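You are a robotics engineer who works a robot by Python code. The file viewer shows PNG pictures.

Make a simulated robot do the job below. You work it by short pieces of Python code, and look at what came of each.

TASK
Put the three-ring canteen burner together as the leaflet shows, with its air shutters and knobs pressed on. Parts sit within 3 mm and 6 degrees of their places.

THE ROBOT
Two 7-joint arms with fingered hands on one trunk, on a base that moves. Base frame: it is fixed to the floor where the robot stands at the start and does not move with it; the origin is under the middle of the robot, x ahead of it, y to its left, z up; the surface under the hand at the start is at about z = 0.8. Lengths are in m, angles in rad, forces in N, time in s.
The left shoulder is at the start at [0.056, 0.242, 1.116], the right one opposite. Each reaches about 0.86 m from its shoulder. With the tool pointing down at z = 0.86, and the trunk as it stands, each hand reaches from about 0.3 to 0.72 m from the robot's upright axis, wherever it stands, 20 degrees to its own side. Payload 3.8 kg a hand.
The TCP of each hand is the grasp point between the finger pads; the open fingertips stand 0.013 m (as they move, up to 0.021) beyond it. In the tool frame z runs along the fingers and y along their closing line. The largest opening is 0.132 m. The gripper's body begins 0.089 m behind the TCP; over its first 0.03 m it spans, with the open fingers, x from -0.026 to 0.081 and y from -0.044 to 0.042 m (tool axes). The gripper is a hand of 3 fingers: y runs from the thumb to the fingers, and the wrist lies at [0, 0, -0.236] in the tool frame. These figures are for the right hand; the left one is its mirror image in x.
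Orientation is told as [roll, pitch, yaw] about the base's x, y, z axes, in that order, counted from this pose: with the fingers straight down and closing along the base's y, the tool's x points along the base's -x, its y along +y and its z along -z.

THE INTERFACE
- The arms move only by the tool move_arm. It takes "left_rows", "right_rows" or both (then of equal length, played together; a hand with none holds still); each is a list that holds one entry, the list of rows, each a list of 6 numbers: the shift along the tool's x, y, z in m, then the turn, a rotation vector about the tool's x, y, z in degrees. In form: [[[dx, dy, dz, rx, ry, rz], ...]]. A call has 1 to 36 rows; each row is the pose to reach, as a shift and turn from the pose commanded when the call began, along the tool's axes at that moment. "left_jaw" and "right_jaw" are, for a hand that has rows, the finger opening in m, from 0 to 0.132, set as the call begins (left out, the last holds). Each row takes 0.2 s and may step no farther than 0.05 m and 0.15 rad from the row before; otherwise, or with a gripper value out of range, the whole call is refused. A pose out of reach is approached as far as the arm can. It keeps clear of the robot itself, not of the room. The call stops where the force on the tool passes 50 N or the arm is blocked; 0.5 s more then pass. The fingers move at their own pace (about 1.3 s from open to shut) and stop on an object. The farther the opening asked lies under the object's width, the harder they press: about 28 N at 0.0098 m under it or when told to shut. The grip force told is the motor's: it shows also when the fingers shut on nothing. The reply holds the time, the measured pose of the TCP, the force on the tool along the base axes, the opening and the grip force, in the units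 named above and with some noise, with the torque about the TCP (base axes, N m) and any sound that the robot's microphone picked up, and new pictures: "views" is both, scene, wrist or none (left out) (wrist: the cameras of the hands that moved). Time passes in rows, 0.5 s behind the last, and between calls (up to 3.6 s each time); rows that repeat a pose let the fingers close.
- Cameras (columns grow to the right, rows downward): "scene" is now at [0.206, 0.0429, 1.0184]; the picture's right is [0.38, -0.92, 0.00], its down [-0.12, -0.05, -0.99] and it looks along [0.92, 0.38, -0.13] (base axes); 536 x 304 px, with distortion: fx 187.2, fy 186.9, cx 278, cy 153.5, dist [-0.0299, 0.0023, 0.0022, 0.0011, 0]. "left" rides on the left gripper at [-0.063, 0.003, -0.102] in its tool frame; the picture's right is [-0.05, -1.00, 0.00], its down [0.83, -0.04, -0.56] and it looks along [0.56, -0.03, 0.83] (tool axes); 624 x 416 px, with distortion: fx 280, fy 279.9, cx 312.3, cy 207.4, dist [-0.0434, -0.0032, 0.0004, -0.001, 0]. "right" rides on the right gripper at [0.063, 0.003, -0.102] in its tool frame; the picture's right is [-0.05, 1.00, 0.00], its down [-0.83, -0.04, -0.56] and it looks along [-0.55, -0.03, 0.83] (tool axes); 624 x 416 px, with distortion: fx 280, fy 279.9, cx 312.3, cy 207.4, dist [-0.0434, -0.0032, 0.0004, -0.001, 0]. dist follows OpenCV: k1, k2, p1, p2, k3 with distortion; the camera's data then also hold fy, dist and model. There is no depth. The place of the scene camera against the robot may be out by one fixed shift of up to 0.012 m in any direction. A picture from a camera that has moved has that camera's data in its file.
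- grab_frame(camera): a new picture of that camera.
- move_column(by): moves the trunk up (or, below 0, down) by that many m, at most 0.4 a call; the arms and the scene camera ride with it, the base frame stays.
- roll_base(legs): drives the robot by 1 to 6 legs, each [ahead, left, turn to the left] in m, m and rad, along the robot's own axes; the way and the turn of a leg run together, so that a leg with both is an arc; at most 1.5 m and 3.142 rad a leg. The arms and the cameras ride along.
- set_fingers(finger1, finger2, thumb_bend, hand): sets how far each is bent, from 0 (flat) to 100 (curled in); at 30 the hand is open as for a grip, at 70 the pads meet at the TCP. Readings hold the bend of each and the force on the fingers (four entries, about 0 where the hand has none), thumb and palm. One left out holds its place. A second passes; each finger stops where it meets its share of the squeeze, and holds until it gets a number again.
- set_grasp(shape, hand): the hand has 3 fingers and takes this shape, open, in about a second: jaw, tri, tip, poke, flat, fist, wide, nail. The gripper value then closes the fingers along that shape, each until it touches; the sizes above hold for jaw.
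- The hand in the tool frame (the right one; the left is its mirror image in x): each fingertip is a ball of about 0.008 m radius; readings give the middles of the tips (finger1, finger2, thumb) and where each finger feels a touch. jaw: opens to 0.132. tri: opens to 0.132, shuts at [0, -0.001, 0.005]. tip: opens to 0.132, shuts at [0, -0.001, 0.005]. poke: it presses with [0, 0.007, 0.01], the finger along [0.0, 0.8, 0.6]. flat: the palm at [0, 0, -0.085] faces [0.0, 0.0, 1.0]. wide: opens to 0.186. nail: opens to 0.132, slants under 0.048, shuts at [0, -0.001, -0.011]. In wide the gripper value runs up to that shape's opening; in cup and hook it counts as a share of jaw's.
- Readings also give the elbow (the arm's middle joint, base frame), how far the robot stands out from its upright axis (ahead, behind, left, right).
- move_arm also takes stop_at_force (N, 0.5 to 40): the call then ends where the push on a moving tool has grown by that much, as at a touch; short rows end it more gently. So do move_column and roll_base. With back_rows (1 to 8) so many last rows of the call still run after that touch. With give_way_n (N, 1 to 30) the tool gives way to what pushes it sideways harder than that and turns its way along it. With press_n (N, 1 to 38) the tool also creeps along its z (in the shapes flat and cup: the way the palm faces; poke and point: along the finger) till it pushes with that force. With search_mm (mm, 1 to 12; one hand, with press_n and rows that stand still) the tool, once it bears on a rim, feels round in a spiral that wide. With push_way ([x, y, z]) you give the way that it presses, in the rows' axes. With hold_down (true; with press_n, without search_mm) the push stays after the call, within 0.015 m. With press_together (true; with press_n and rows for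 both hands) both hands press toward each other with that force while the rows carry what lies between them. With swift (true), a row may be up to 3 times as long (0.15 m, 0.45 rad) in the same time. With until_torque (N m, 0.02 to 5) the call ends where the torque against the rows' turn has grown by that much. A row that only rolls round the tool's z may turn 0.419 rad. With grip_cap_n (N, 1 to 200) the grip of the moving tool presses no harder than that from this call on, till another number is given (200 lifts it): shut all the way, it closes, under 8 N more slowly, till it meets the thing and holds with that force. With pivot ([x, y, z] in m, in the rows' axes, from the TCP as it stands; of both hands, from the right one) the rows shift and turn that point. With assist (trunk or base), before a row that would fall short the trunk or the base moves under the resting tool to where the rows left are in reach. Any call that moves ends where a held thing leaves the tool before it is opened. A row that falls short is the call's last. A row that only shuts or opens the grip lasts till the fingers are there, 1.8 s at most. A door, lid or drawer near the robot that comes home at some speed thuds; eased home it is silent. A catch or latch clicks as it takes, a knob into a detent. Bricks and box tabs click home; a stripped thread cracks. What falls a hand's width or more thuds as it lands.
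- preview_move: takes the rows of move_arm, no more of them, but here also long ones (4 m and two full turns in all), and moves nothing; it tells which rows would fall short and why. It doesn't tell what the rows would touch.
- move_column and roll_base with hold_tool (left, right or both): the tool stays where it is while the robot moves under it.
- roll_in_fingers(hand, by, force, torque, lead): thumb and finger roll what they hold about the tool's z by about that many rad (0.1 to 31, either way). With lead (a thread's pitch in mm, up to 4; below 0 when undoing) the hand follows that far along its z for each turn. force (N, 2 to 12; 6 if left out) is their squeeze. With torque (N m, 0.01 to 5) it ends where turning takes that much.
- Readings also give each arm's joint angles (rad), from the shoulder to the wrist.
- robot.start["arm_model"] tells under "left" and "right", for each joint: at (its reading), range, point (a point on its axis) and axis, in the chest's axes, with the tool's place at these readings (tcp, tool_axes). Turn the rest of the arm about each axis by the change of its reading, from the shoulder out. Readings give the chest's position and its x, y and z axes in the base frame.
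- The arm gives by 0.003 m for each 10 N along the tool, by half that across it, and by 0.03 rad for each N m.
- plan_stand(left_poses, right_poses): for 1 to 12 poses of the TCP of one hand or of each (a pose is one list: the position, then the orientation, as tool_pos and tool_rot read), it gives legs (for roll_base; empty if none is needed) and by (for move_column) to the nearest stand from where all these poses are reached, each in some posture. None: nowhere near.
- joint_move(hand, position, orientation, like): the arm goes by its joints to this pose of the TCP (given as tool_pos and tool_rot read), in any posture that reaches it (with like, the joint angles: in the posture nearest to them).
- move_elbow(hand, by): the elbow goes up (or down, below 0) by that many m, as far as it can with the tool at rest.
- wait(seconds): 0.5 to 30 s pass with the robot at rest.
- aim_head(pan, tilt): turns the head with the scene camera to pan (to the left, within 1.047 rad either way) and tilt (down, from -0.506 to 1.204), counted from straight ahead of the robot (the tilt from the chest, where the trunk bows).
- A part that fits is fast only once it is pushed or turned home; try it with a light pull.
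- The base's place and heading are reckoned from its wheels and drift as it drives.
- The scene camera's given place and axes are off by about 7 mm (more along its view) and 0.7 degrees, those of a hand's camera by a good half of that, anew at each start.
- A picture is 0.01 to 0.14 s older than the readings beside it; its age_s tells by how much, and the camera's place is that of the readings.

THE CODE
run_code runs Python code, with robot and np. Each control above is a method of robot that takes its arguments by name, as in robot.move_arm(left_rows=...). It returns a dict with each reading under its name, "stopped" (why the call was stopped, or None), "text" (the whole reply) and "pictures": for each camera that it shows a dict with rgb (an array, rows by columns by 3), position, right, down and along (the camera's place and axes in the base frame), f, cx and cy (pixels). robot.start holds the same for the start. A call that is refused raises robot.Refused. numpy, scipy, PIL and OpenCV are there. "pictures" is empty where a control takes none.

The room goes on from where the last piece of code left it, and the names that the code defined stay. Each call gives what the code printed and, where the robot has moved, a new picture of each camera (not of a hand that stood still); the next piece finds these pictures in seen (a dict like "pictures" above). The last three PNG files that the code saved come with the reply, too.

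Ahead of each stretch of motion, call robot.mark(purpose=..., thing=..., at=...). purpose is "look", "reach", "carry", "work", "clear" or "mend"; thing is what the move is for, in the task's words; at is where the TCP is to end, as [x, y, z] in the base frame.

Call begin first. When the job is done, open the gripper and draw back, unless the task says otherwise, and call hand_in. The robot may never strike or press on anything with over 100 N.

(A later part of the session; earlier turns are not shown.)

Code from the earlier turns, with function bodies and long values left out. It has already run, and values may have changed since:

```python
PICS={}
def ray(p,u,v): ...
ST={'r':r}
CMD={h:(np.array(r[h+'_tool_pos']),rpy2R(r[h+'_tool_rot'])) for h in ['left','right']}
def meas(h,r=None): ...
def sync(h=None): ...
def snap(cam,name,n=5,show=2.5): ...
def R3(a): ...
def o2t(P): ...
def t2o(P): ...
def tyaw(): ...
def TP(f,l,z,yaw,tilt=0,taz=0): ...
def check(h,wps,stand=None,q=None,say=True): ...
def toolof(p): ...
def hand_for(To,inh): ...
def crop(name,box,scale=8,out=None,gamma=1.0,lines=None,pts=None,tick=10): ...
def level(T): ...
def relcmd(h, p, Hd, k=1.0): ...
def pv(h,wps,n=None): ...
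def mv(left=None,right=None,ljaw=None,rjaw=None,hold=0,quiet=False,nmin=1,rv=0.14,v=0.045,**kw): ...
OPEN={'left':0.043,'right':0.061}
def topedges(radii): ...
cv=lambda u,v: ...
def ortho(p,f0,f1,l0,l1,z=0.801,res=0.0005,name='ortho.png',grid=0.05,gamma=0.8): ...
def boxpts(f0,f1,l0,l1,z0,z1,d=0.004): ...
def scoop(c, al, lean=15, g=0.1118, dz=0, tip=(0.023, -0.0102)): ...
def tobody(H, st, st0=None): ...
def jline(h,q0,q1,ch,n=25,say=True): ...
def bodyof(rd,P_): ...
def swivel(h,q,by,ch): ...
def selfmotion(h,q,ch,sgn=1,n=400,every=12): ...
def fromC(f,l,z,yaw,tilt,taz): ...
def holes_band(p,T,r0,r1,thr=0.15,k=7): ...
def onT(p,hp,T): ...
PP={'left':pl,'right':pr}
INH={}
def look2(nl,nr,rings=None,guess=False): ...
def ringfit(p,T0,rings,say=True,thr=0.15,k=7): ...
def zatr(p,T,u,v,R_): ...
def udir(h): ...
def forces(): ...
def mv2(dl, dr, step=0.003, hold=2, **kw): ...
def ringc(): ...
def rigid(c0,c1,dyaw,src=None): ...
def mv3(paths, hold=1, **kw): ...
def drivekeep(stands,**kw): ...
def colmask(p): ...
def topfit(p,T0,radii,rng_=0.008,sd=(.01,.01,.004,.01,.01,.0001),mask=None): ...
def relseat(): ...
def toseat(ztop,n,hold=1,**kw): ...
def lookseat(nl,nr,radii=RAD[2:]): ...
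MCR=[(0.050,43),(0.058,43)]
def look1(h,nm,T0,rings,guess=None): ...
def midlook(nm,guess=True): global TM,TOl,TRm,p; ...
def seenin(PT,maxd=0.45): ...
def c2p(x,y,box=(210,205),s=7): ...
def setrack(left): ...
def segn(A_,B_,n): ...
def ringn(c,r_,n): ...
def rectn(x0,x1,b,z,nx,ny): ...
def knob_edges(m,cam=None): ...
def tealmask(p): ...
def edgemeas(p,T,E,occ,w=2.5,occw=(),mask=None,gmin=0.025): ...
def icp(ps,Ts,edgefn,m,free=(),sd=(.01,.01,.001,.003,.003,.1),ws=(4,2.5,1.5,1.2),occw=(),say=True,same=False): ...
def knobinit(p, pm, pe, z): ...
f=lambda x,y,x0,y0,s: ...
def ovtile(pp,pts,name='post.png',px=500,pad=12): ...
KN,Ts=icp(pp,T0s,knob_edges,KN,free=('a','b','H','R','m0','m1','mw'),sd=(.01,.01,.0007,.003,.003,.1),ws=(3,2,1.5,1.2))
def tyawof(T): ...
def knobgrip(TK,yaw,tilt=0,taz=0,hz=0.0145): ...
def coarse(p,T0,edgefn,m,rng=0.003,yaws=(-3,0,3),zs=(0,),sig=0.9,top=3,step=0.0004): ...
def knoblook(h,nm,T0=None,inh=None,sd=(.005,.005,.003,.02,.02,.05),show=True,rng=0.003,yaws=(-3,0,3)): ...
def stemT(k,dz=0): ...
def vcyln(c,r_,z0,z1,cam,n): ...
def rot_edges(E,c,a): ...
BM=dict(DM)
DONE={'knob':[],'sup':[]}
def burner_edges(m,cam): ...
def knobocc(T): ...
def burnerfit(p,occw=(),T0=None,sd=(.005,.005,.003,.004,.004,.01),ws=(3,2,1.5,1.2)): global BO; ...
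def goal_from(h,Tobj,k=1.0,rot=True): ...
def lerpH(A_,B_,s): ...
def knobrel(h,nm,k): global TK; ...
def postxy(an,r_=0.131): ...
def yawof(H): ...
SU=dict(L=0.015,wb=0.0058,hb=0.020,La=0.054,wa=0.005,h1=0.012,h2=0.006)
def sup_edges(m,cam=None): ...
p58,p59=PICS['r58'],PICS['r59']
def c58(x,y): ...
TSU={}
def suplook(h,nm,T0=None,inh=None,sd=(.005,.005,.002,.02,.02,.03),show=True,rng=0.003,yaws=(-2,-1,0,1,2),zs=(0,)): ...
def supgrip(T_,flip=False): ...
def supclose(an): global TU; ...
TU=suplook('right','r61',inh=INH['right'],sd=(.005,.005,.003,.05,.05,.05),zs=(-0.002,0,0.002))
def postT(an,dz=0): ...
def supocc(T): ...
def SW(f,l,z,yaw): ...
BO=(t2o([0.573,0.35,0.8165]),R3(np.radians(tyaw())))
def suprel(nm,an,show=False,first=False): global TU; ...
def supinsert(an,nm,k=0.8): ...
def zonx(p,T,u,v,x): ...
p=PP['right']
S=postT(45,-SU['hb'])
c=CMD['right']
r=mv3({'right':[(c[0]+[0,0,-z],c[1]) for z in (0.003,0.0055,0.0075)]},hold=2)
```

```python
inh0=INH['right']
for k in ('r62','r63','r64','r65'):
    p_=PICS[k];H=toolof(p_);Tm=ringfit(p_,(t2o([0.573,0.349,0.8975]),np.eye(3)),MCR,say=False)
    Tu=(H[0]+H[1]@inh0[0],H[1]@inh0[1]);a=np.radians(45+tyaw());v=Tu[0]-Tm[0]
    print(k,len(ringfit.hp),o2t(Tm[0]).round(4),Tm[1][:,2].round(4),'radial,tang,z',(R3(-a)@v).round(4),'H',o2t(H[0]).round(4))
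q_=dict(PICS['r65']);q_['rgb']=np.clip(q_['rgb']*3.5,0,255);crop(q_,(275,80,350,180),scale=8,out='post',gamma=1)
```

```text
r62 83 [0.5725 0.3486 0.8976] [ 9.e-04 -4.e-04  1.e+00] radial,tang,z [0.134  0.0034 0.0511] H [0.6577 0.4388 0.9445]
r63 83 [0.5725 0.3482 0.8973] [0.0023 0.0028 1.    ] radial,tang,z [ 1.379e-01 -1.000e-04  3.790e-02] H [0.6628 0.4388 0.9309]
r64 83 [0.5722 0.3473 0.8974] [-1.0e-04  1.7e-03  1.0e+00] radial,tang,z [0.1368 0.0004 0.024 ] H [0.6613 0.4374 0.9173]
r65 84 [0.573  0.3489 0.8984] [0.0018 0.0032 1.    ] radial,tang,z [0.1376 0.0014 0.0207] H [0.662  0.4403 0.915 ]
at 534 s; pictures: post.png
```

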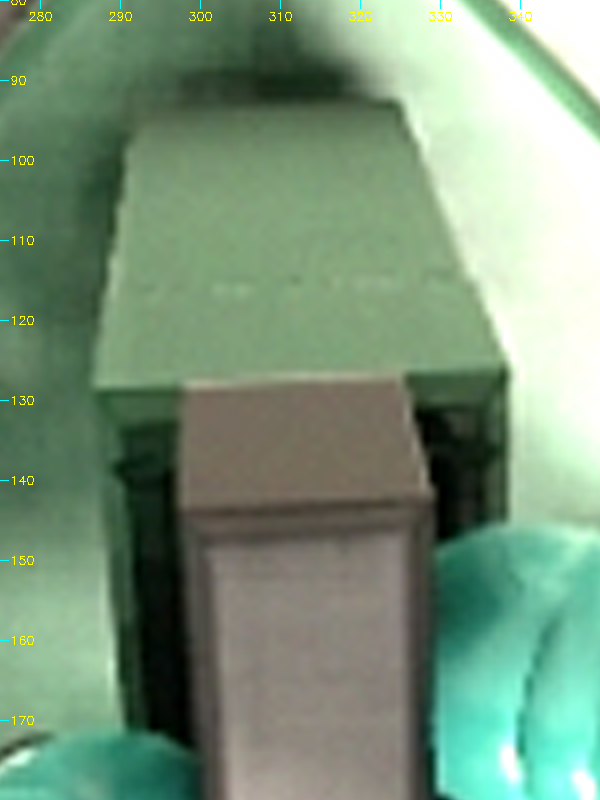

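```python
def suprelease(an,nm):
    global TU
    robot.mark(purpose='clear',thing='pan support',at=list(map(float,meas('right')[0]+[0,0,0.03])))
    c=CMD['right'];r=mv3({'right':[(c[0]+[0,0,z],c[1]) for z in (0,0.001,0.003,0.012,0.028)]},hold=0,right_jaw=0.023)
    p_=snap('right',nm,n=3,show=0);DONE['sup'].append(an);burnerfit(p_,sd=(.003,.003,.002,.004,.004,.01));S=postT(an)
    TU=suplook('right',p_,S,sd=(.003,.003,.002,.03,.03,.03),rng=0.002);Tm=ringfit(p_,(BO[0]+[0,0,0.0815],np.eye(3)),MCR,say=False)
    print('>> top in seat frame',(S[1].T@(TU[0]-S[0])).round(4),'tilt',(S[1].T@TU[1][:,2]).round(3)[:2],'yaw %.1f'%((tyawof(TU)-tyawof(S)+180)%360-180),'vs cap',(R3(-np.radians(an+tyaw()))@(TU[0]-Tm[0])).round(4))
suprelease(45,'r66')
```

```text
t 536.6 stopped None
  right [0.6618 0.44   0.94  ] [   1.7    0.6 -123.3] err [-0.0012 -0.0003  0.002 ] ff [0.1, 0.0, 0.0, 0.1, 0.0, 0.0] elb [0.556 0.165 1.207]
icp n 200 rms 0.218 shift [-0.8  0.   0.3] [-0.3 -0.2  0.1]
burner [0.5725 0.3496 0.8172] -0.15 [-0.005   0.0037  1.    ]
icp n 142 rms 0.236 shift [ 0.3 -0.1 -0.6] [ 1.1 -0.3 -0. ]
support [0.6664 0.4455 0.9176] yaw -135.2 up(own axes) [-0.006 -0.025] tips [[-0.0029, 0.021, 0.0184], [0.0214, 0.0196, 0.0176], [0.0094, -0.019, 0.0186]]
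>> top in seat frame [ 0.0008 -0.0011 -0.0006] tilt [-0.006 -0.019] yaw -0.0 vs cap [0.1351 0.0012 0.0187]
at 537 s; pictures: scene, right, post.png
```

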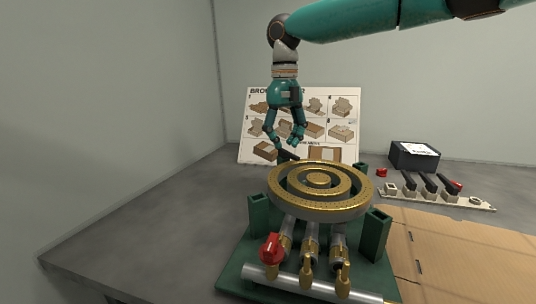

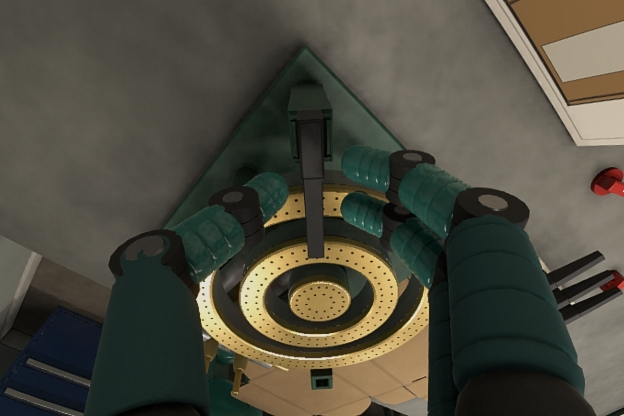

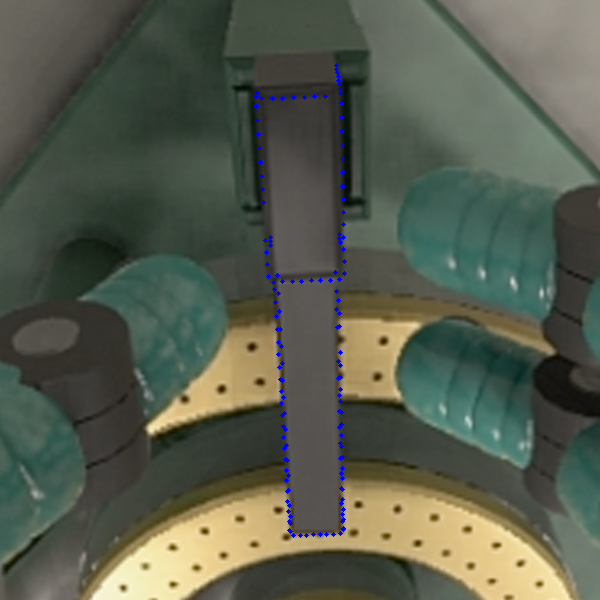

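```python
def supfetch(i,W,nm1,nm2,flip=False):
    global TU
    T0=level((np.r_[TSU[i][0][:2],0.8498],R3(np.radians(tyaw()))));G=supgrip(T0,flip);OPEN['right']=0.024
    robot.mark(purpose='reach',thing='pan support',at=list(map(float,G[0])))
    W=W+[(G[0]+[0,0,0.022],G[1],0.025)];check('right',W);r=mv(right=W)
    TU=suplook('right',nm1,T0,show=False,sd=(.005,.005,.001,.01,.01,.03),rng=0.005)
    Gc=relcmd('right',PP['right'],supgrip(TU,flip),k=0.5);c=CMD['right']
    print('move',(Gc[0]-c[0]).round(4));assert np.linalg.norm((Gc[0]-c[0])[:2])<0.008
    r=mv3({'right':[lerpH(c,Gc,s) for s in (0.4,0.72,0.92,1)]},hold=0)
    TU=suplook('right',nm2,TU,sd=(.005,.005,.0015,.01,.01,.03))
supfetch(3,[TP(0.67,0.38,0.955,-110),TP(0.70,0.20,0.94,-30),TP(0.713,0.13,0.895,-2)],'r67','r68')
```

```text
right err max 0.0000/0.000 end 0.0000 q [ 0.96  1.77 -1.36  1.56  1.84 -1.05 -0.71] elbowT [ 0.522 -0.057  1.246] {'rack': (0.012, 'th0'), 'knobA': (0.098, 'f-0'), 'mleaf': (0.116, 'f-1')}
t 541.7 stopped: None | base [-0.008, 0.2376, 1.087] chest [-0.0196, 0.2217, 1.184]
right pos [0.6686, 0.2646, 0.8735] rot [ 0.2 -0.2 10.7] F [-0.5, 0.2, 0.0] M [-0.01, -0.02, 0.02] w 0.0229 g 0.0 q [0.915, 1.778, -1.3, 1.578, 1.834, -1.058, -0.693] elb [0.5144, 0.0464, 1.2489]
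  >> right joints allow a turn about the tool's z of: [3.665, -2.269]
  T [0.7128 0.1231 0.8735] err [-0.0016 -0.0004  0.0042] elbowT [ 0.52  -0.062  1.249] ff [0.1, 0.0, 0.0, 0.1, 0.0, 0.1]
icp n 142 rms 0.205 shift [-0.   0.2  0. ] [ 0.1 -0.  -0. ]
support [0.7064 0.1222 0.8498] yaw -0.0 up(own axes) [-0.    -0.003] tips [[-0.006, 0.0228, 0.0197], [0.0182, 0.0209, 0.0194], [0.0055, -0.0175, 0.0204]]
move [ 0.0012 -0.0007 -0.0243]
t 543.0 stopped None
  right [0.7134 0.1213 0.8493] [ 0.2 -0.1 10.7] err [-0.0019 -0.0015  0.0043] ff [0.0, 0.0, 0.0, 0.0, 0.0, 0.0] elb [ 0.525 -0.053  1.238]
icp n 143 rms 0.213 shift [ 0.1  0.  -0.2] [ 0.2 -0.1  0.1]
support [0.7065 0.1232 0.8496] yaw 0.0 up(own axes) [-0.002 -0.006] tips [[-0.0026, 0.0216, -0.0054], [0.0216, 0.0196, -0.0058], [0.0087, -0.0187, -0.0047]]
at 543 s; pictures: scene, right, post.png
```

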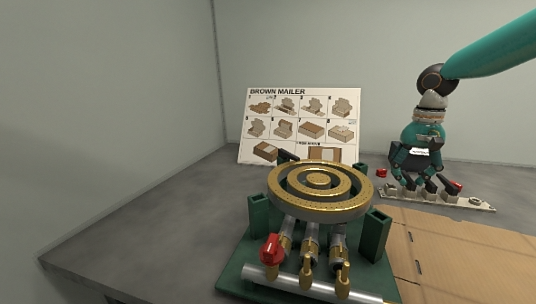

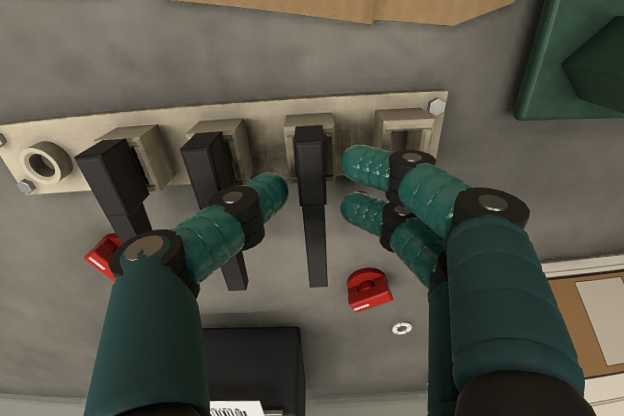

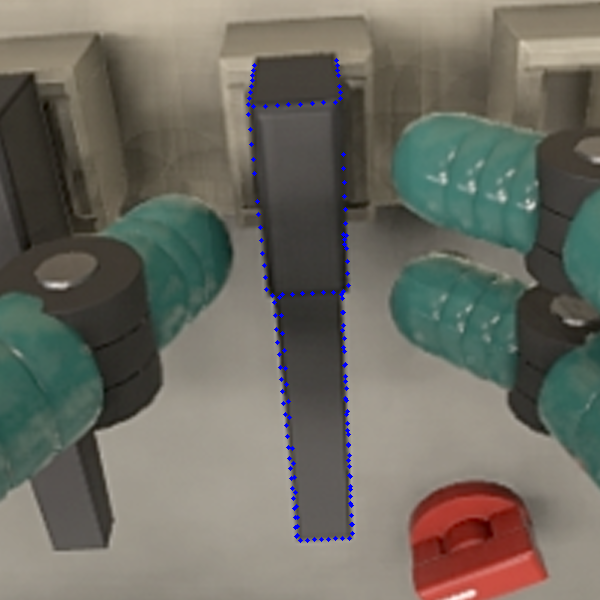

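```python
supclose(135)
TU=suplook('right','r69',inh=INH['right'],sd=(.005,.005,.003,.05,.05,.05),zs=(-0.002,0,0.002),show=False);print(INH['right'][0].round(4),INH['right'][1][:,2].round(3))
assert ST['r']['right_width']>0.005 and o2t(TU[0])[2]>0.87
OPEN['right']=0.01;setrack([1,2]);BO=level(BO)
Hh=hand_for(postT(135,0.027),INH['right'])
W=[SW(0.70,0.13,0.925,-3),SW(0.66,0.19,0.962,-12),SW(0.53,0.385,0.965,-38),(Hh[0]+[0,0,0.012],Hh[1]),Hh+(0.02,)]
check('right',W)
r=mv(right=W)
suprel('r70',135,show=True,first=True)
```

```text
t 544.3 stopped None
  right [0.7135 0.1209 0.8454] [ 0.2 -0.2 10.7] err [-0.0009 -0.0008  0.002 ] ff [4.4, 5.5, 0.0, 0.0, 9.4, 0.0] elb [ 0.523 -0.051  1.239]
0.0083 20.0 [-0.3, 0.4, 0.5]
t 546.1 stopped None
  right [0.7132 0.12   0.8765] [-0.2 -0.4 10.8] err [-0.001  -0.0018  0.0031] ff [8.6, 9.8, 0.0, 0.0, 18.3, 0.0] elb [ 0.519 -0.061  1.256]
0.0078 20.6 [[0.0126, 0.005, 0.005], [-0.0118, 0.0042, 0.0053], [-0.0004, -0.007, 0.0042]] [0.9, 0.0, -1.2]
icp n 118 rms 0.204 shift [ 1.4 -0.4 -1.1] [0.3 0.2 0.7]
support [0.7063 0.1204 0.8794] yaw -0.2 up(own axes) [-0.004 -0.004] tips [[-0.0039, 0.0098, -0.0068], [0.0202, 0.0097, -0.0068], [0.007, -0.0117, -0.0055]]
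[ 0.0079 -0.001  -0.0017] [-0.004 -0.007 -1.   ]
right err max 0.0000/0.000 end 0.0000 q [ 1.42  1.1  -1.27  1.83  1.59 -1.48  1.14] elbowT [0.559 0.154 1.209] {'knobA': (0.113, 'f-0'), 'rack': (0.037, 'th0')}
t 549.8 stopped: None | base [-0.008, 0.2376, 1.087] chest [-0.0192, 0.2209, 1.1864]
right pos [0.3839, 0.5331, 0.9438] rot [ -0.3  -0.5 -34.3] F [-0.2, -0.2, -1.0] M [0.03, 0.01, -0.03] w 0.007 g 19.7 q [1.41, 1.096, -1.246, 1.833, 1.58, -1.499, 1.145] elb [0.5119, 0.2671, 1.2038]
  >> right_touch: [[0.0113, 0.0054, 0.005], [-0.0106, 0.0033, 0.0046], [-0.0001, -0.0069, 0.0037]]
  >> right joints allow a turn about the tool's z of: [1.745, -4.014]
  T [0.4848 0.4412 0.9438] err [0.0011 0.001  0.0003] elbowT [0.56  0.156 1.204] ff [8.3, 10.7, 0.0, 0.1, 18.7, 0.0]
icp n 117 rms 0.188 shift [-0.2  0.4  0.6] [ 0.8  0.6 -0.5]
support [0.4794 0.4459 0.9455] yaw -45.6 up(own axes) [ 0.005 -0.018] tips [[-0.0048, 0.0098, -0.0076], [0.0193, 0.0098, -0.0073], [0.0064, -0.0116, -0.0059]]
icp n 245 rms 0.215 shift [ 2.7  0.9 -1.5] [-0.2  0.   0.2]
burner [0.5752 0.3505 0.8157] 0.07 [-4.e-04  3.e-03  1.e+00]
>> top in seat frame [ 0.0001 -0.0003  0.029 ] peg end [-0.0001  0.0004] tilt [ 0.007 -0.02 ] yaw -0.7
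at 550 s; pictures: scene, right, ov.png
```

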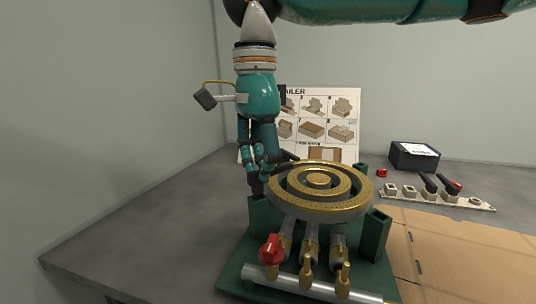

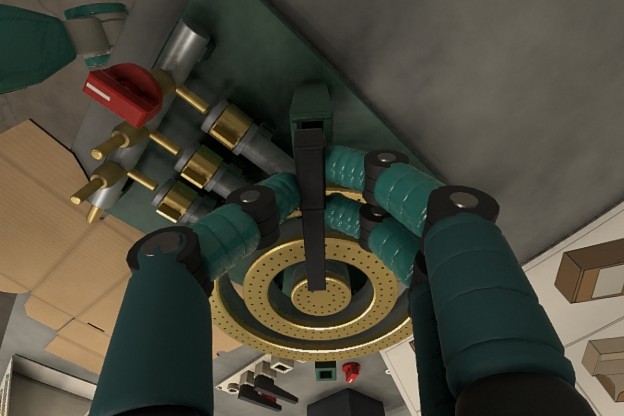

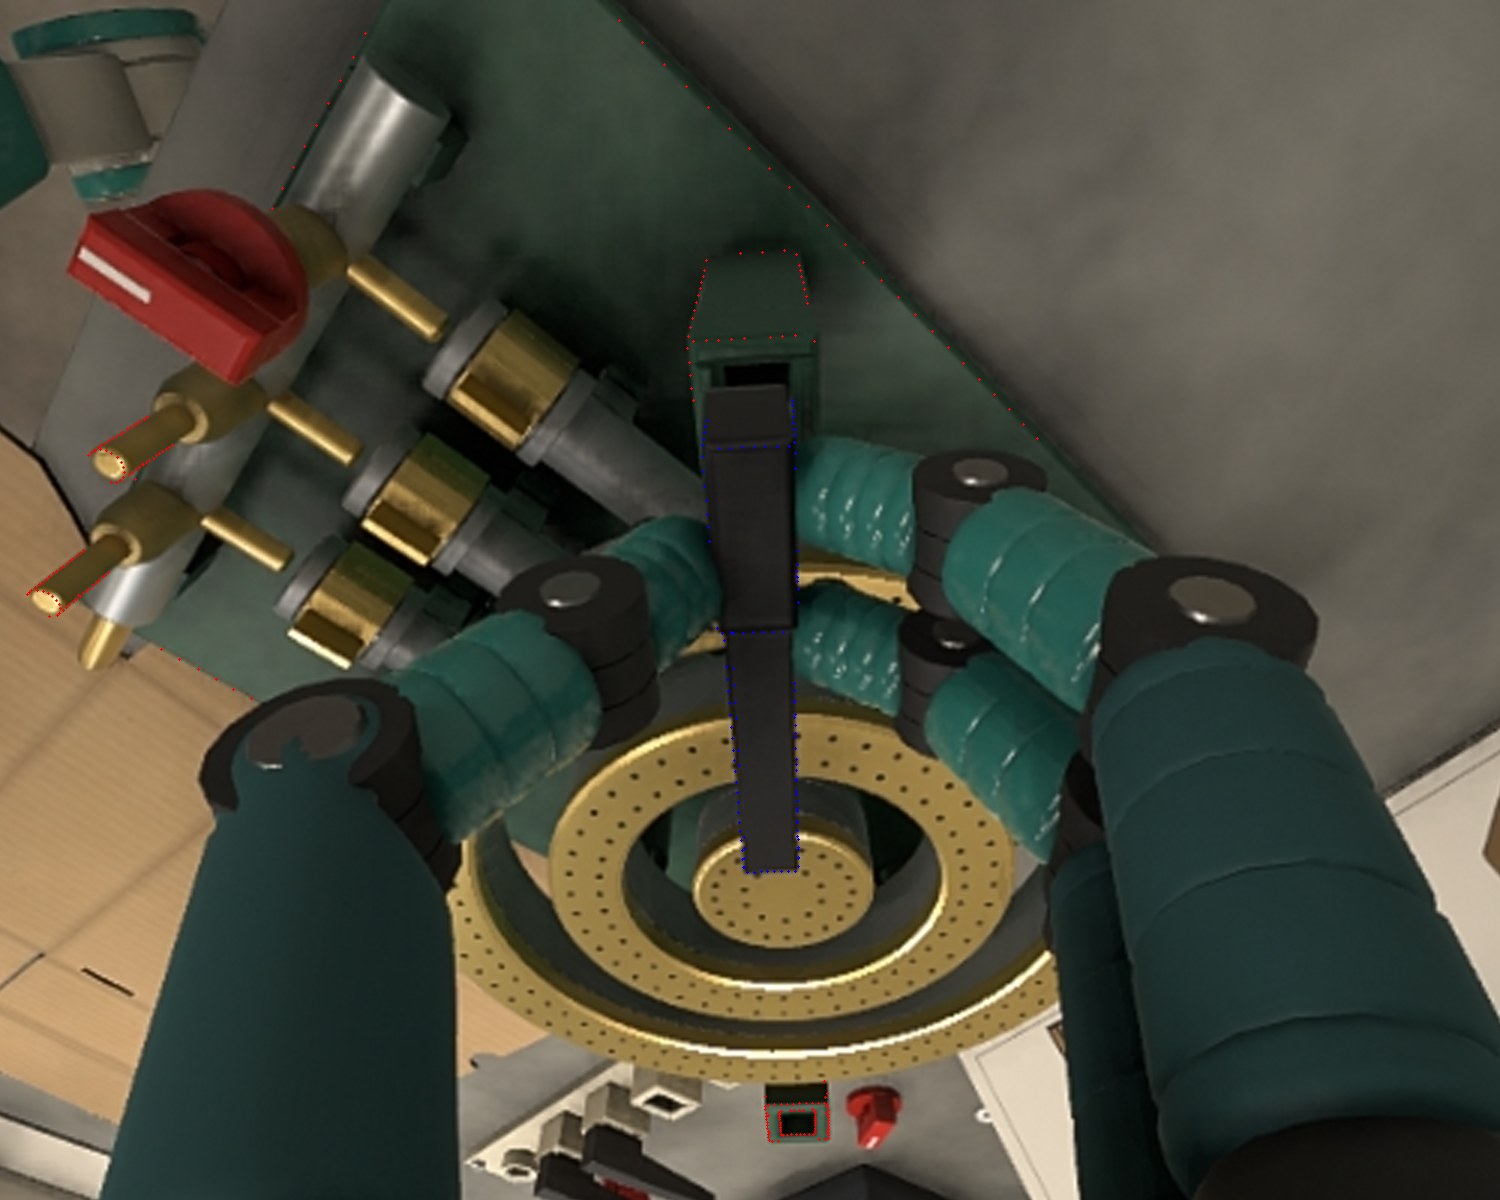

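```python
def knobcheck(p_,k):
    S=stemT(k);T_=icp([p_],[coarse(p_,stemT(k,-0.0125),knob_edges,KN,0.002,(-2,0,2),(-0.002,0,0.002))],knob_edges,KN,sd=(.0006,.0006,.004,.02,.02,.05),ws=(2.5,1.5,1.2),say=False)[1][0]
    print('knob',k,'in stem frame',(S[1].T@(T_[0]-S[0])).round(4),'tilt',(S[1].T@T_[1][:,2]).round(3)[:2],'yaw %.1f'%((tyawof(T_)-tyawof(S)+180)%360-180))
knobcheck(PP['right'],1)
def supinsert(an,nm,over=0.004):
    S=postT(an);dz=(S[1].T@(TU[0]-S[0]))[2];c=CMD['right']
    Tg=(S[0]+S[1]@[0,0,0.0205],S[1]);Tg=(Tg[0],lerpH(TU,Tg,0.6)[1]);G=goal_from('right',Tg)
    ps=[lerpH(c,G,s) for s in (0.6,1)]+[(G[0]+[0,0,-z],G[1]) for z in (0.004,0.009,0.014,0.018,0.0205+over*0.4,0.0205+over)]
    r=mv3({'right':ps},hold=2,stop_at_force=10);print(r['right_mean force'] if 'right_mean force' in r else r['right_wrist_force'],r['right_moment'])
    if r['stopped']: sync('right')
    suprel(nm,an);return r
r=supinsert(135,'r71')
```

```text
knob 1 in stem frame [ 0.0002  0.0004 -0.0129] tilt [-0.004  0.005] yaw -0.2
t 551.9 stopped None
  right [0.4848 0.4415 0.9145] [ -0.7  -0.6 -34.2] err [0.0009 0.001  0.004 ] ff [8.7, 12.3, 0.0, 0.0, 19.7, 0.0] elb [0.558 0.156 1.189]
[1.45, 0.11, 6.73] [0.05, -0.03, 0.0]
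icp n 114 rms 0.198 shift [-0.1 -0.2 -0. ] [ 0.3 -0.4 -0.2]
support [0.4788 0.4464 0.9177] yaw -45.8 up(own axes) [-0.004 -0.017] tips [[-0.0042, 0.0099, -0.0076], [0.0196, 0.0104, -0.0062], [0.007, -0.0114, -0.0058]]
icp n 227 rms 0.180 shift [-0.4 -0.3  0.9] [-0.3 -0.1  0. ]
burner [0.5748 0.3501 0.8166] 0.09 [-0.0031  0.0043  1.    ]
>> top in seat frame [-0.0005  0.0002  0.0008] peg end [-0.0005  0.0008] tilt [ 0.001 -0.018] yaw -0.9
at 552 s; pictures: scene, right
```

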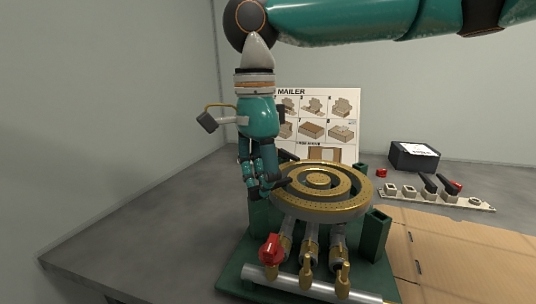

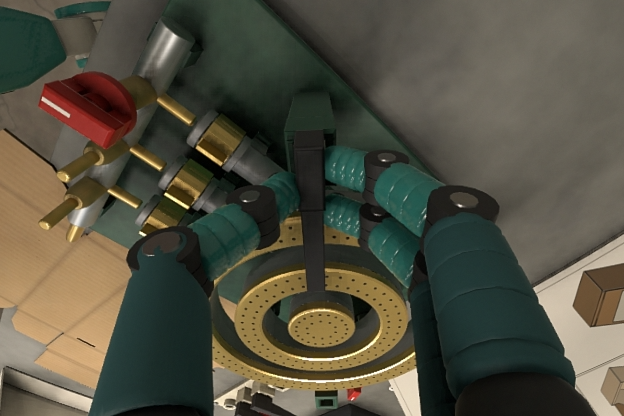

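```python
suprelease(135,'r72')
supfetch(2,[TP(0.53,0.38,0.958,-38),TP(0.67,0.16,0.945,-10),TP(0.713,0.085,0.895,-1)],'r73','r74')
```

```text
t 555.7 stopped None
  right [0.4841 0.4406 0.9417] [ -1.   -0.6 -34.3] err [ 0.0004 -0.      0.0032] ff [0.1, 0.0, 0.1, 0.0, 0.0, 0.0] elb [0.558 0.158 1.2  ]
icp n 262 rms 0.209 shift [-0.8 -0.1 -1.1] [-0.3 -0.2  0. ]
burner [0.5741 0.35   0.8156] 0.14 [-0.0049  0.004   1.    ]
icp n 133 rms 0.186 shift [-1.   0.1  1.5] [0.7 0.  0.2]
support [0.4784 0.4455 0.9172] yaw -45.7 up(own axes) [-0.006 -0.012] tips [[-0.0044, 0.0198, 0.0182], [0.0185, 0.0209, 0.0186], [0.007, -0.0196, 0.0206]]
>> top in seat frame [0.0005 0.0001 0.0015] tilt [ 0.    -0.012] yaw -0.8 vs cap [ 0.1354 -0.0003  0.0192]
right err max 0.0000/0.000 end 0.0000 q [ 0.89  1.84 -1.39  1.56  1.91 -0.99 -0.82] elbowT [ 0.509 -0.075  1.261] {'rack': (0.013, 'th0'), 'labelbox': (0.115, 'f-0'), 'knobA': (0.114, 'f-0')}
t 559.4 stopped: None | base [-0.008, 0.2376, 1.087] chest [-0.0194, 0.2208, 1.1864]
right pos [0.6764, 0.221, 0.8714] rot [ 0.3 -0.5 10.9] F [0.6, -0.2, 0.5] M [-0.02, 0.02, 0.02] w 0.0227 g 0.1 q [0.848, 1.852, -1.335, 1.583, 1.901, -0.983, -0.805] elb [0.506, 0.0276, 1.2606]
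  >> right joints allow a turn about the tool's z of: [3.665, -2.094]
  T [0.7121 0.0788 0.8714] err [-0.0024  0.0003  0.0021] elbowT [ 0.508 -0.078  1.261] ff [0.0, 0.0, 0.1, 0.0, 0.0, 0.0]
icp n 148 rms 0.179 shift [-0.9 -0.1  1. ] [ 0.2 -0.2  0.1]
support [0.705  0.0768 0.8508] yaw 0.1 up(own axes) [-0.003 -0.003] tips [[-0.0045, 0.0218, 0.0152], [0.0185, 0.0226, 0.0156], [0.0065, -0.0178, 0.0165]]
move [ 0.0003 -0.0015 -0.022 ]
t 560.5 stopped None
  right [0.7126 0.0777 0.8497] [ 0.3 -0.5 10.9] err [-0.002   0.0008  0.0024] ff [0.0, 0.1, 0.0, 0.0, 0.1, 0.0] elb [ 0.513 -0.074  1.253]
icp n 148 rms 0.198 shift [-0.3 -0.2  0.1] [0.3 0.1 0.1]
support [0.7058 0.0771 0.8509] yaw 0.2 up(own axes) [-0.002 -0.009] tips [[-0.0038, 0.0196, -0.0061], [0.0192, 0.0203, -0.0056], [0.0072, -0.02, -0.0046]]
at 561 s; pictures: scene, right, left, post.png
```

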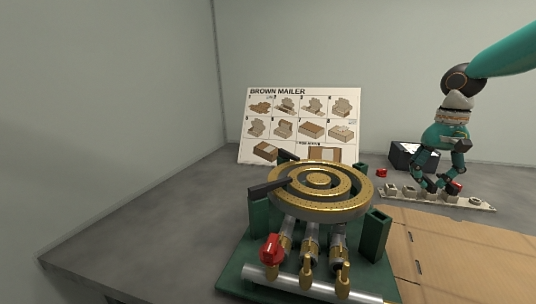

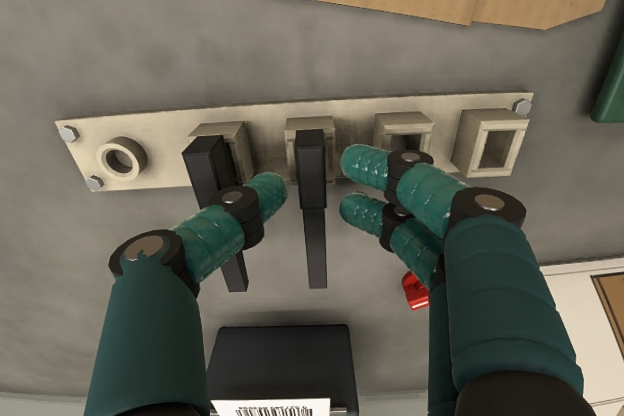

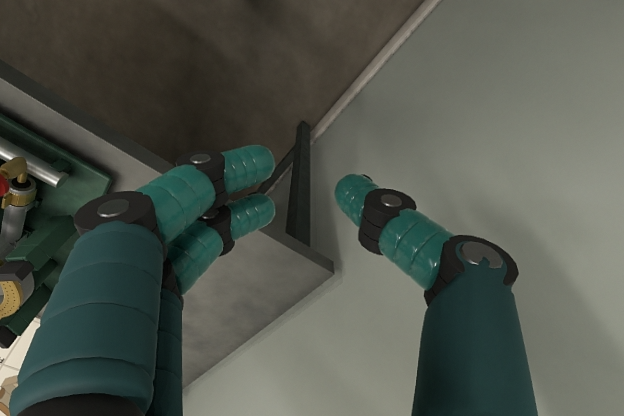

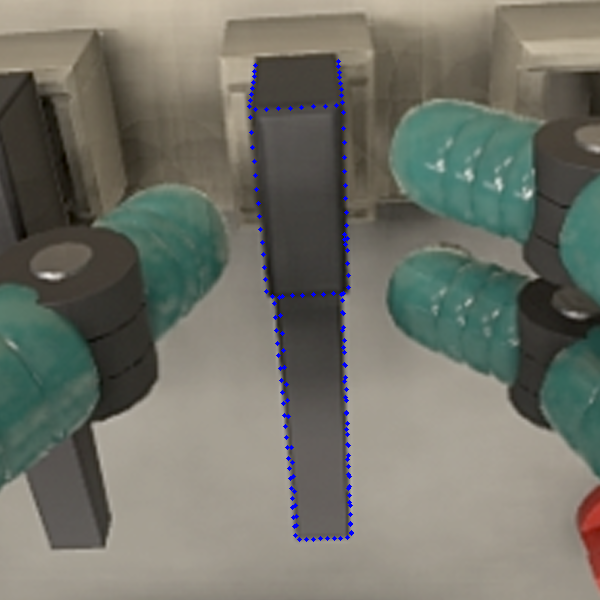

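```python
supclose(225)
TU=suplook('right','r75',inh=INH['right'],sd=(.005,.005,.003,.05,.05,.05),zs=(-0.002,0,0.002),show=False);print(INH['right'][0].round(4),INH['right'][1][:,2].round(3))
assert ST['r']['right_width']>0.005 and o2t(TU[0])[2]>0.87
OPEN['right']=0.01;setrack([1]);BO=level(BO)
Hh=hand_for(postT(225,0.027),INH['right'])
W=[SW(0.695,0.085,0.92,3),SW(0.62,0.14,0.955,18),(Hh[0]+[0,0,0.013],Hh[1]),Hh+(0.02,)]
check('right',W);t=pv('right',W,14)['text'];print(t[:200]);assert t.startswith('every')
r=mv(right=W)
suprel('r76',225,show=True,first=True)
```

```text
t 561.8 stopped None
  right [0.7137 0.078  0.8486] [ 0.3 -0.3 10.9] err [-0.0014  0.0011  0.0028] ff [9.2, 8.7, 0.0, 0.1, 17.6, 0.0] elb [ 0.514 -0.073  1.25 ]
0.0059 19.7 [0.5, -0.1, 0.1]
t 563.5 stopped None
  right [0.7144 0.0768 0.8786] [ 0.3 -0.5 10.9] err [-0.0005  0.      0.0028] ff [9.9, 9.2, 0.1, 0.0, 18.9, 0.0] elb [ 0.504 -0.076  1.263]
0.006 20.2 [[0.0109, 0.0056, 0.0048], [-0.0111, 0.0042, 0.0046], [-0.0006, -0.0067, 0.0035]] [-0.7, -0.1, -1.6]
icp n 116 rms 0.204 shift [-0.1  0.3 -0. ] [-3.6 -0.2 -0.3]
support [0.7054 0.0798 0.8815] yaw 0.8 up(own axes) [-0.004  0.052] tips [[-0.0033, 0.0117, -0.0066], [0.0205, 0.0108, -0.0075], [0.0083, -0.0113, -0.0076]]
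[ 0.0084 -0.0002 -0.0027] [-0.002  0.06  -0.998]
right err max 0.0000/0.000 end 0.0000 q [ 1.05  1.7  -1.07  2.33  1.63 -1.26 -0.55] elbowT [ 0.531 -0.037  1.251] {'labelbox': (0.119, 'f-0'), 'rack': (0.041, 'th0')}
every row is in reach
right fingertips at the last pose, as now bent (base frame): [[0.401, 0.353, 0.939], [0.416, 0.372, 0.939], [0.427, 0.35, 0.939]]
t 566.6 stopped: None | base [-0.008, 0.2376, 1.087] chest [-0.0193, 0.2209, 1.1864]
right pos [0.4186, 0.3541, 0.945] rot [ 3.2 -0.6 55. ] F [-0.6, 0.2, -1.3] M [0.01, -0.02, 0.03] w 0.0062 g 19.8 q [1.105, 1.717, -1.117, 2.342, 1.635, -1.257, -0.538] elb [0.521, 0.0712, 1.2561]
  >> right_touch: [[0.0111, 0.0052, 0.0051], [-0.0115, 0.0052, 0.0055], [0.0006, -0.0061, 0.0042]]
  >> right joints allow a turn about the tool's z of: [3.491, -2.443]
  T [0.4846 0.2588 0.945 ] err [ 0.0003 -0.0017  0.0041] elbowT [ 0.531 -0.038  1.256] ff [9.5, 9.7, 0.0, 0.1, 19.2, 0.0]
icp n 112 rms 0.205 shift [-0.   0.1 -0.3] [-0.8  0.2 -0.1]
support [0.4776 0.2562 0.9445] yaw 44.7 up(own axes) [-0.003  0.017] tips [[-0.0033, 0.0117, -0.0062], [0.0205, 0.0108, -0.007], [0.0084, -0.0112, -0.0074]]
icp n 227 rms 0.227 shift [ 0.2  3.  -1.1] [ 0.1 -0.1 -0.2]
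burner [0.5742 0.3531 0.8145] -0.09 [-0.0023 -0.0019  1.    ]
>> top in seat frame [-0.0014 -0.0005  0.0294] peg end [-0.0014 -0.0011] tilt [-0.001  0.017] yaw -0.2
at 567 s; pictures: scene, right, ov.png
```

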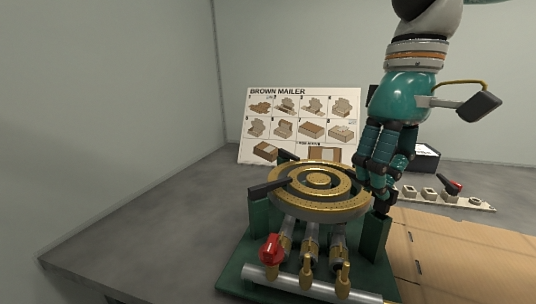

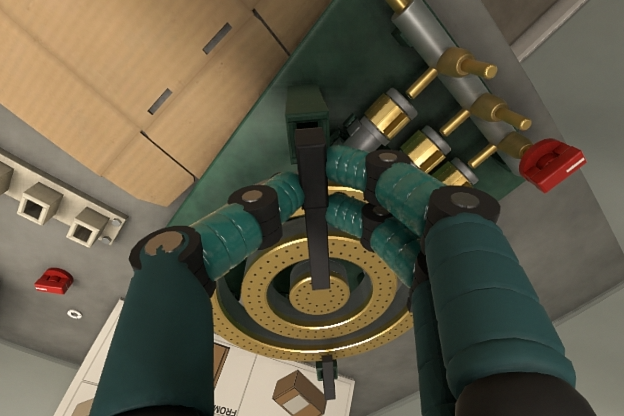

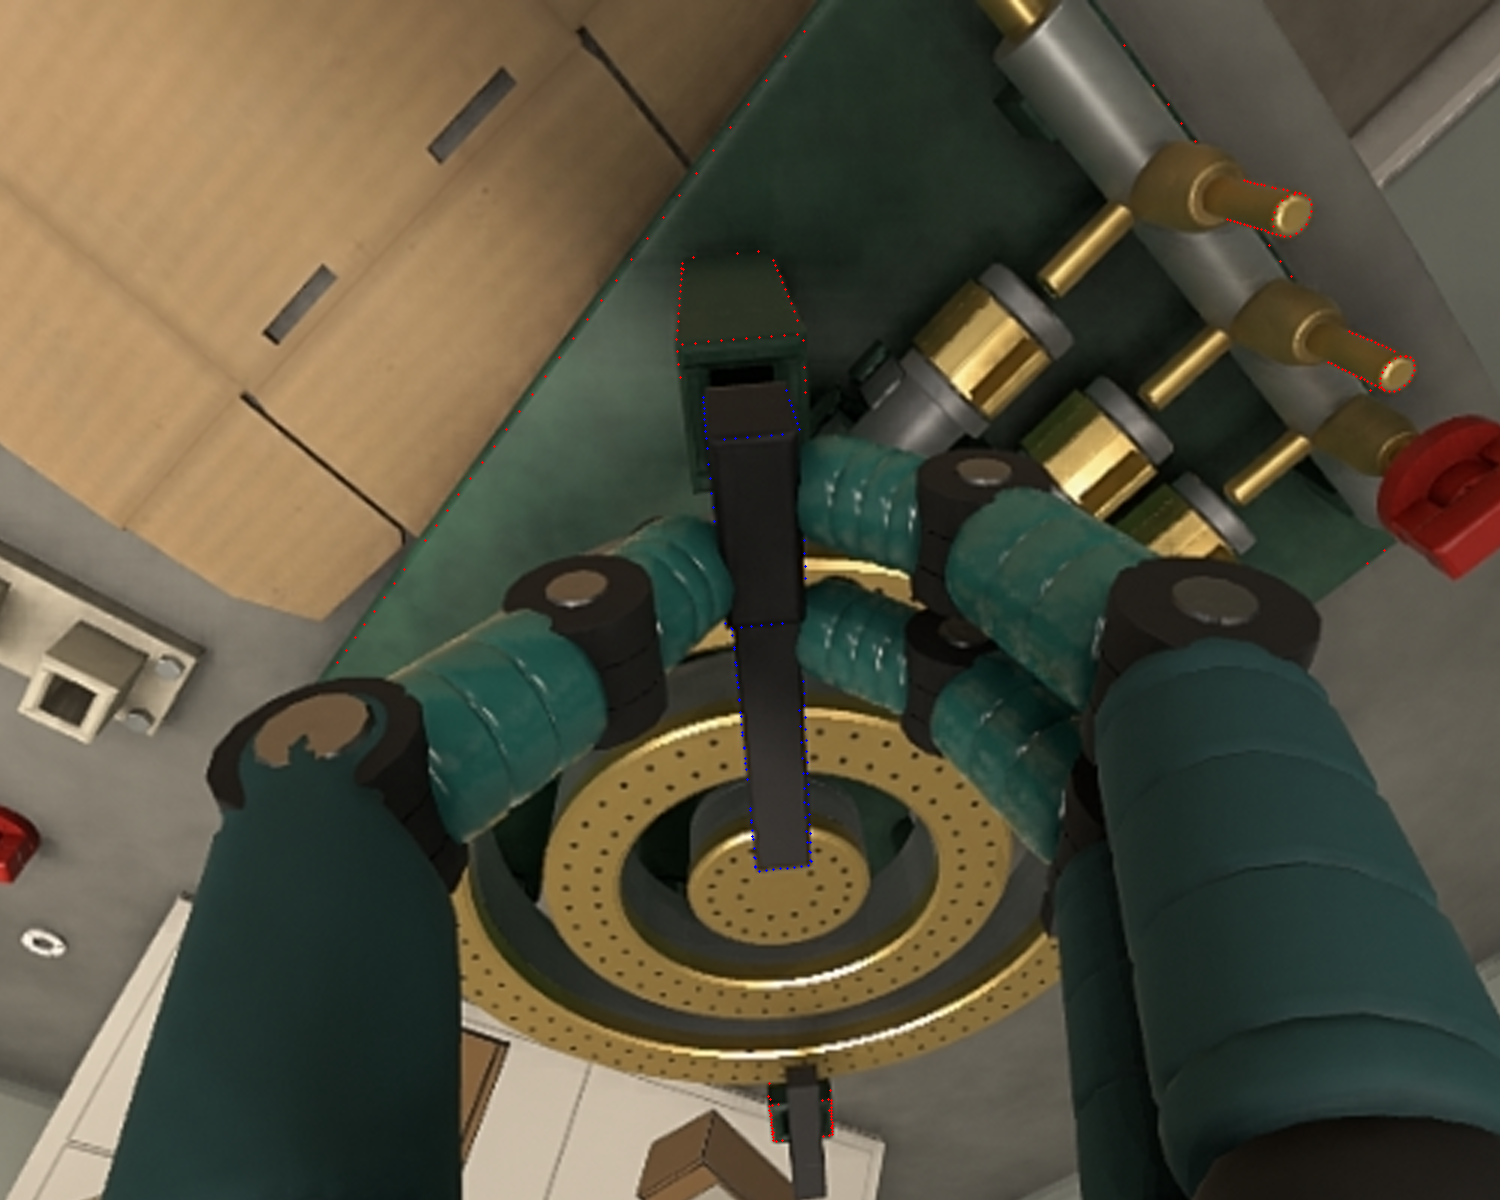

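```python
r=supinsert(225,'r77',over=0.003)
```

```text
t 568.9 stopped stopped in row 9 (right hand): the force on the tool changed by as much as was asked; the commanded pose now lies on the row's line, as far along as the tool got
!! CMD stale
  right [0.4843 0.2612 0.9142] [ 3.9 -0.3 55. ] err [-0.0004  0.0006 -0.0267] ff [11.0, 10.0, 0.0, 0.1, 20.9, 0.1] elb [ 0.534 -0.029  1.239]
[-1.7, -2.9, 1.9] [-0.05, -0.03, -0.06]
icp n 105 rms 0.210 shift [-0.4  0.1  0.3] [0.  0.5 0.2]
support [0.4774 0.2569 0.9188] yaw 44.8 up(own axes) [0.011 0.005] tips [[-0.0033, 0.0116, -0.0065], [0.0205, 0.0107, -0.0071], [0.0083, -0.0114, -0.0076]]
icp n 206 rms 0.208 shift [-0.7 -1.3  1.3] [ 0.1 -0.   0. ]
burner [0.5735 0.3518 0.8158] -0.06 [ 3.0e-04 -1.9e-03  1.0e+00]
>> top in seat frame [0.0002 0.0009 0.0022] peg end [-0.0002  0.0007] tilt [0.012 0.006] yaw -0.1
at 569 s; pictures: scene, right
```

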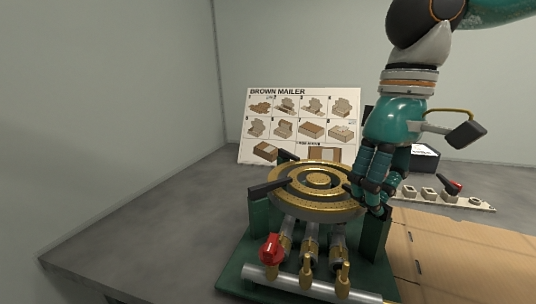

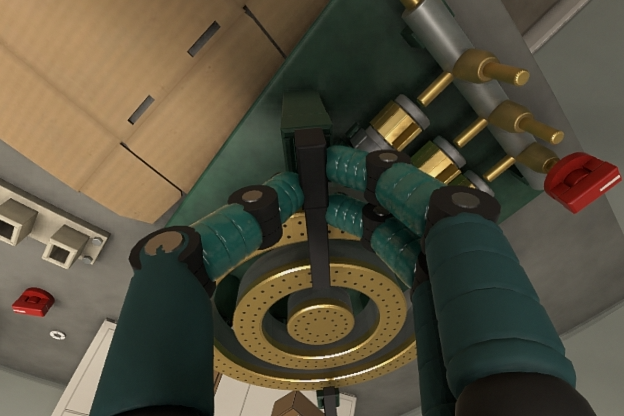

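```python
suprelease(225,'r78')
supfetch(1,[TP(0.54,0.20,0.955,35),TP(0.68,0.07,0.92,6)],'r79','r80')
```

```text
t 571.8 stopped None
  right [0.4844 0.2617 0.9485] [ 4.2 -1.1 54.9] err [0.     0.0005 0.0063] ff [0.0, 0.0, 0.1, 0.0, 0.0, 0.0] elb [ 0.529 -0.041  1.257]
icp n 242 rms 0.226 shift [0.8 0.9 1.5] [ 0.2 -0.   0.1]
burner [0.5743 0.3527 0.8172] 0.01 [ 1.0e-04 -4.1e-03  1.0e+00]
icp n 125 rms 0.174 shift [ 0.  -0.2  0.8] [-0.3  2.1 -0. ]
support [0.4793 0.2584 0.9186] yaw 45.0 up(own axes) [0.034 0.004] tips [[-0.0058, 0.0199, 0.0267], [0.0184, 0.0193, 0.0285], [0.0063, -0.0202, 0.0254]]
>> top in seat frame [0.0015 0.0008 0.0008] tilt [0.037 0.006] yaw -0.0 vs cap [ 0.1328 -0.0014  0.0193]
right err max 0.0000/0.000 end 0.0000 q [ 0.83  1.9  -1.42  1.54  2.   -0.93 -0.96] elbowT [ 0.498 -0.087  1.274] {'rack': (0.013, 'f+0'), 'labelbox': (0.112, 'f-1')}
t 574.9 stopped: None | base [-0.008, 0.2376, 1.087] chest [-0.0194, 0.2208, 1.1864]
right pos [0.6875, 0.1779, 0.8774] rot [ 0.9 -0.9 11. ] F [-0.6, -0.2, 0.6] M [0.0, 0.0, -0.03] w 0.022 g 0.1 q [0.784, 1.93, -1.36, 1.566, 2.011, -0.923, -0.956] elb [0.4948, 0.0114, 1.2781]
  >> right joints allow a turn about the tool's z of: [3.84, -1.92]
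  T [0.7148 0.0344 0.8774] err [-0.0006  0.0024  0.0081] elbowT [ 0.494 -0.092  1.278] ff [0.0, 0.1, 0.1, 0.1, 0.0, 0.1]
icp n 145 rms 0.195 shift [-0.3 -0.2  0.7] [ 0.  -0.1  0.1]
support [0.7061 0.0326 0.8505] yaw 0.1 up(own axes) [-0.001 -0.001] tips [[-0.0034, 0.0241, 0.0217], [0.0208, 0.0239, 0.0225], [0.0093, -0.0158, 0.0223]]
move [-0.0006 -0.0012 -0.0252]
t 576.0 stopped None
  right [0.7139 0.0349 0.8517] [ 0.2 -0.3 11.1] err [-0.0009  0.0038  0.0076] ff [0.0, 0.1, 0.0, 0.0, 0.0, 0.0] elb [ 0.502 -0.084  1.263]
icp n 139 rms 0.196 shift [ 0.6  0.1 -1. ] [-0.1  0.2 -0.1]
support [0.7047 0.0332 0.8496] yaw 0.0 up(own axes) [0.002 0.001] tips [[-0.0033, 0.0232, -0.0045], [0.0209, 0.023, -0.0038], [0.0095, -0.0167, -0.0035]]
at 576 s; pictures: scene, right, post.png
```

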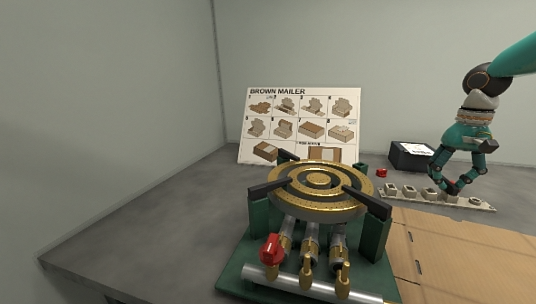

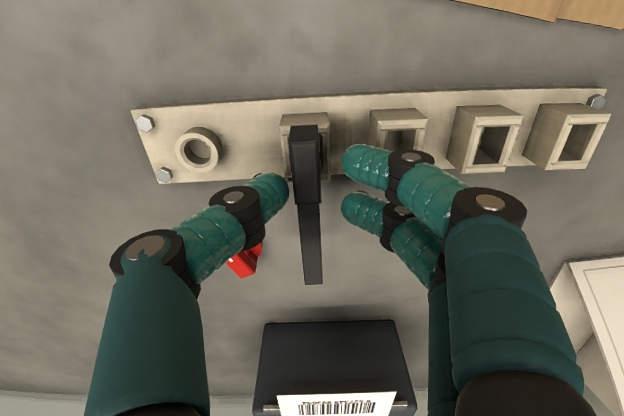

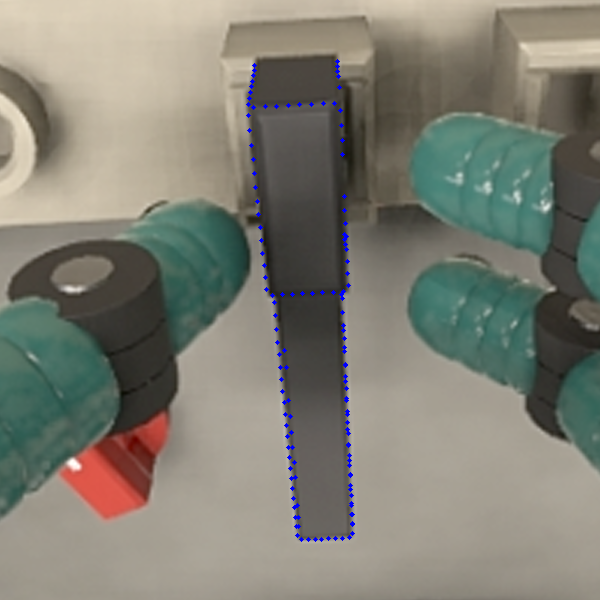

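```python
sync('right')
supclose(315)
TU=suplook('right','r81',inh=INH['right'],sd=(.005,.005,.003,.05,.05,.05),zs=(-0.003,0,0.002),show=False,rng=0.004);print(INH['right'][0].round(4),INH['right'][1][:,2].round(3))
assert ST['r']['right_width']>0.004 and o2t(TU[0])[2]>0.87
OPEN['right']=0.01;setrack([]);BO=level(BO)
Hh=hand_for(postT(315,0.027),INH['right'])
W=[SW(0.70,0.045,0.92,12),SW(0.685,0.12,0.955,65),SW(0.675,0.21,0.96,115),(Hh[0]+[0,0,0.012],Hh[1]),Hh+(0.02,)]
check('right',W);t=pv('right',W,22)['text'];print(t[:200]);assert t.startswith('every')
r=mv(right=W)
suprel('r82',315,show=True,first=True)
```

```text
t 577.8 stopped None
  right [0.7147 0.0303 0.8488] [ 0.3 -0.3 11.1] err [ 0.0021 -0.0014 -0.0002] ff [10.1, 8.6, 0.1, 0.0, 17.0, 0.0] elb [ 0.501 -0.086  1.265]
0.0081 19.9 [-0.7, 2.1, 0.0]
t 580.2 stopped None
  right [0.7149 0.0299 0.8776] [ 0.2 -0.3 11.1] err [ 0.0024 -0.0018 -0.0014] ff [9.4, 8.7, 0.0, 0.0, 17.9, 0.0] elb [ 0.493 -0.09   1.277]
0.0081 20.6 [[0.0107, 0.0054, 0.0051], [-0.0107, 0.0063, 0.0042], [-0.0004, -0.0045, 0.003]] [0.2, -0.3, -1.3]
icp n 114 rms 0.194 shift [ 0.  -0.2 -0.3] [-3.2 -1.   0. ]
support [0.709  0.0302 0.8783] yaw 1.0 up(own axes) [-0.017  0.054] tips [[-0.0039, 0.0113, -0.0054], [0.0191, 0.0104, -0.0054], [0.007, -0.0107, -0.0053]]
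[ 0.0071  0.0006 -0.0011] [ 0.012  0.061 -0.998]
right err max 0.0000/0.000 end 0.0000 q [ 1.11  1.54 -1.09  1.62  1.69 -1.48 -2.67] elbowT [0.551 0.005 1.223] {'labelbox': (0.115, 'f-0'), 'rack': (0.046, 'th0')}
every row is in reach
right fingertips at the last pose, as now bent (base frame): [[0.6, 0.375, 0.938], [0.581, 0.389, 0.937], [0.604, 0.401, 0.938]]
t 584.5 stopped: None | base [-0.008, 0.2376, 1.087] chest [-0.0193, 0.2209, 1.1864]
right pos [0.5968, 0.3921, 0.9459] rot [  3.6   0.6 144.8] F [0.2, -0.1, -1.6] M [-0.01, 0.01, -0.04] w 0.0081 g 20.4 q [1.166, 1.545, -1.157, 1.611, 1.712, -1.464, -2.677] elb [0.5357, 0.119, 1.2281]
  >> right_touch: [[0.0111, 0.0063, 0.0054], [-0.0113, 0.0064, 0.0048], [0.0008, -0.0051, 0.0032]]
  >> right joints allow a turn about the tool's z of: [5.585, -0.175]
  T [0.6668 0.262  0.9459] err [ 0.0017 -0.0004  0.0019] elbowT [0.554 0.006 1.228] ff [9.3, 8.8, 0.0, 0.0, 17.9, 0.0]
icp n 110 rms 0.183 shift [-0.8 -0.1  0.9] [-0.   0.9  0.2]
support [0.6685 0.2579 0.9484] yaw 135.0 up(own axes) [ 0.013 -0.003] tips [[-0.0034, 0.0113, -0.0064], [0.0195, 0.0104, -0.006], [0.0073, -0.0106, -0.0061]]
icp n 125 rms 0.168 shift [-2.1 -1.2  1.1] [-0.3 -0.   0. ]
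burner [0.5722 0.3515 0.8183] 0.02 [-0.0016  0.0047  1.    ]
>> top in seat frame [ 0.0002 -0.0015  0.0286] peg end [-0.0001 -0.0015] tilt [ 0.009 -0.   ] yaw -0.0
at 585 s; pictures: scene, right, ov.png
```

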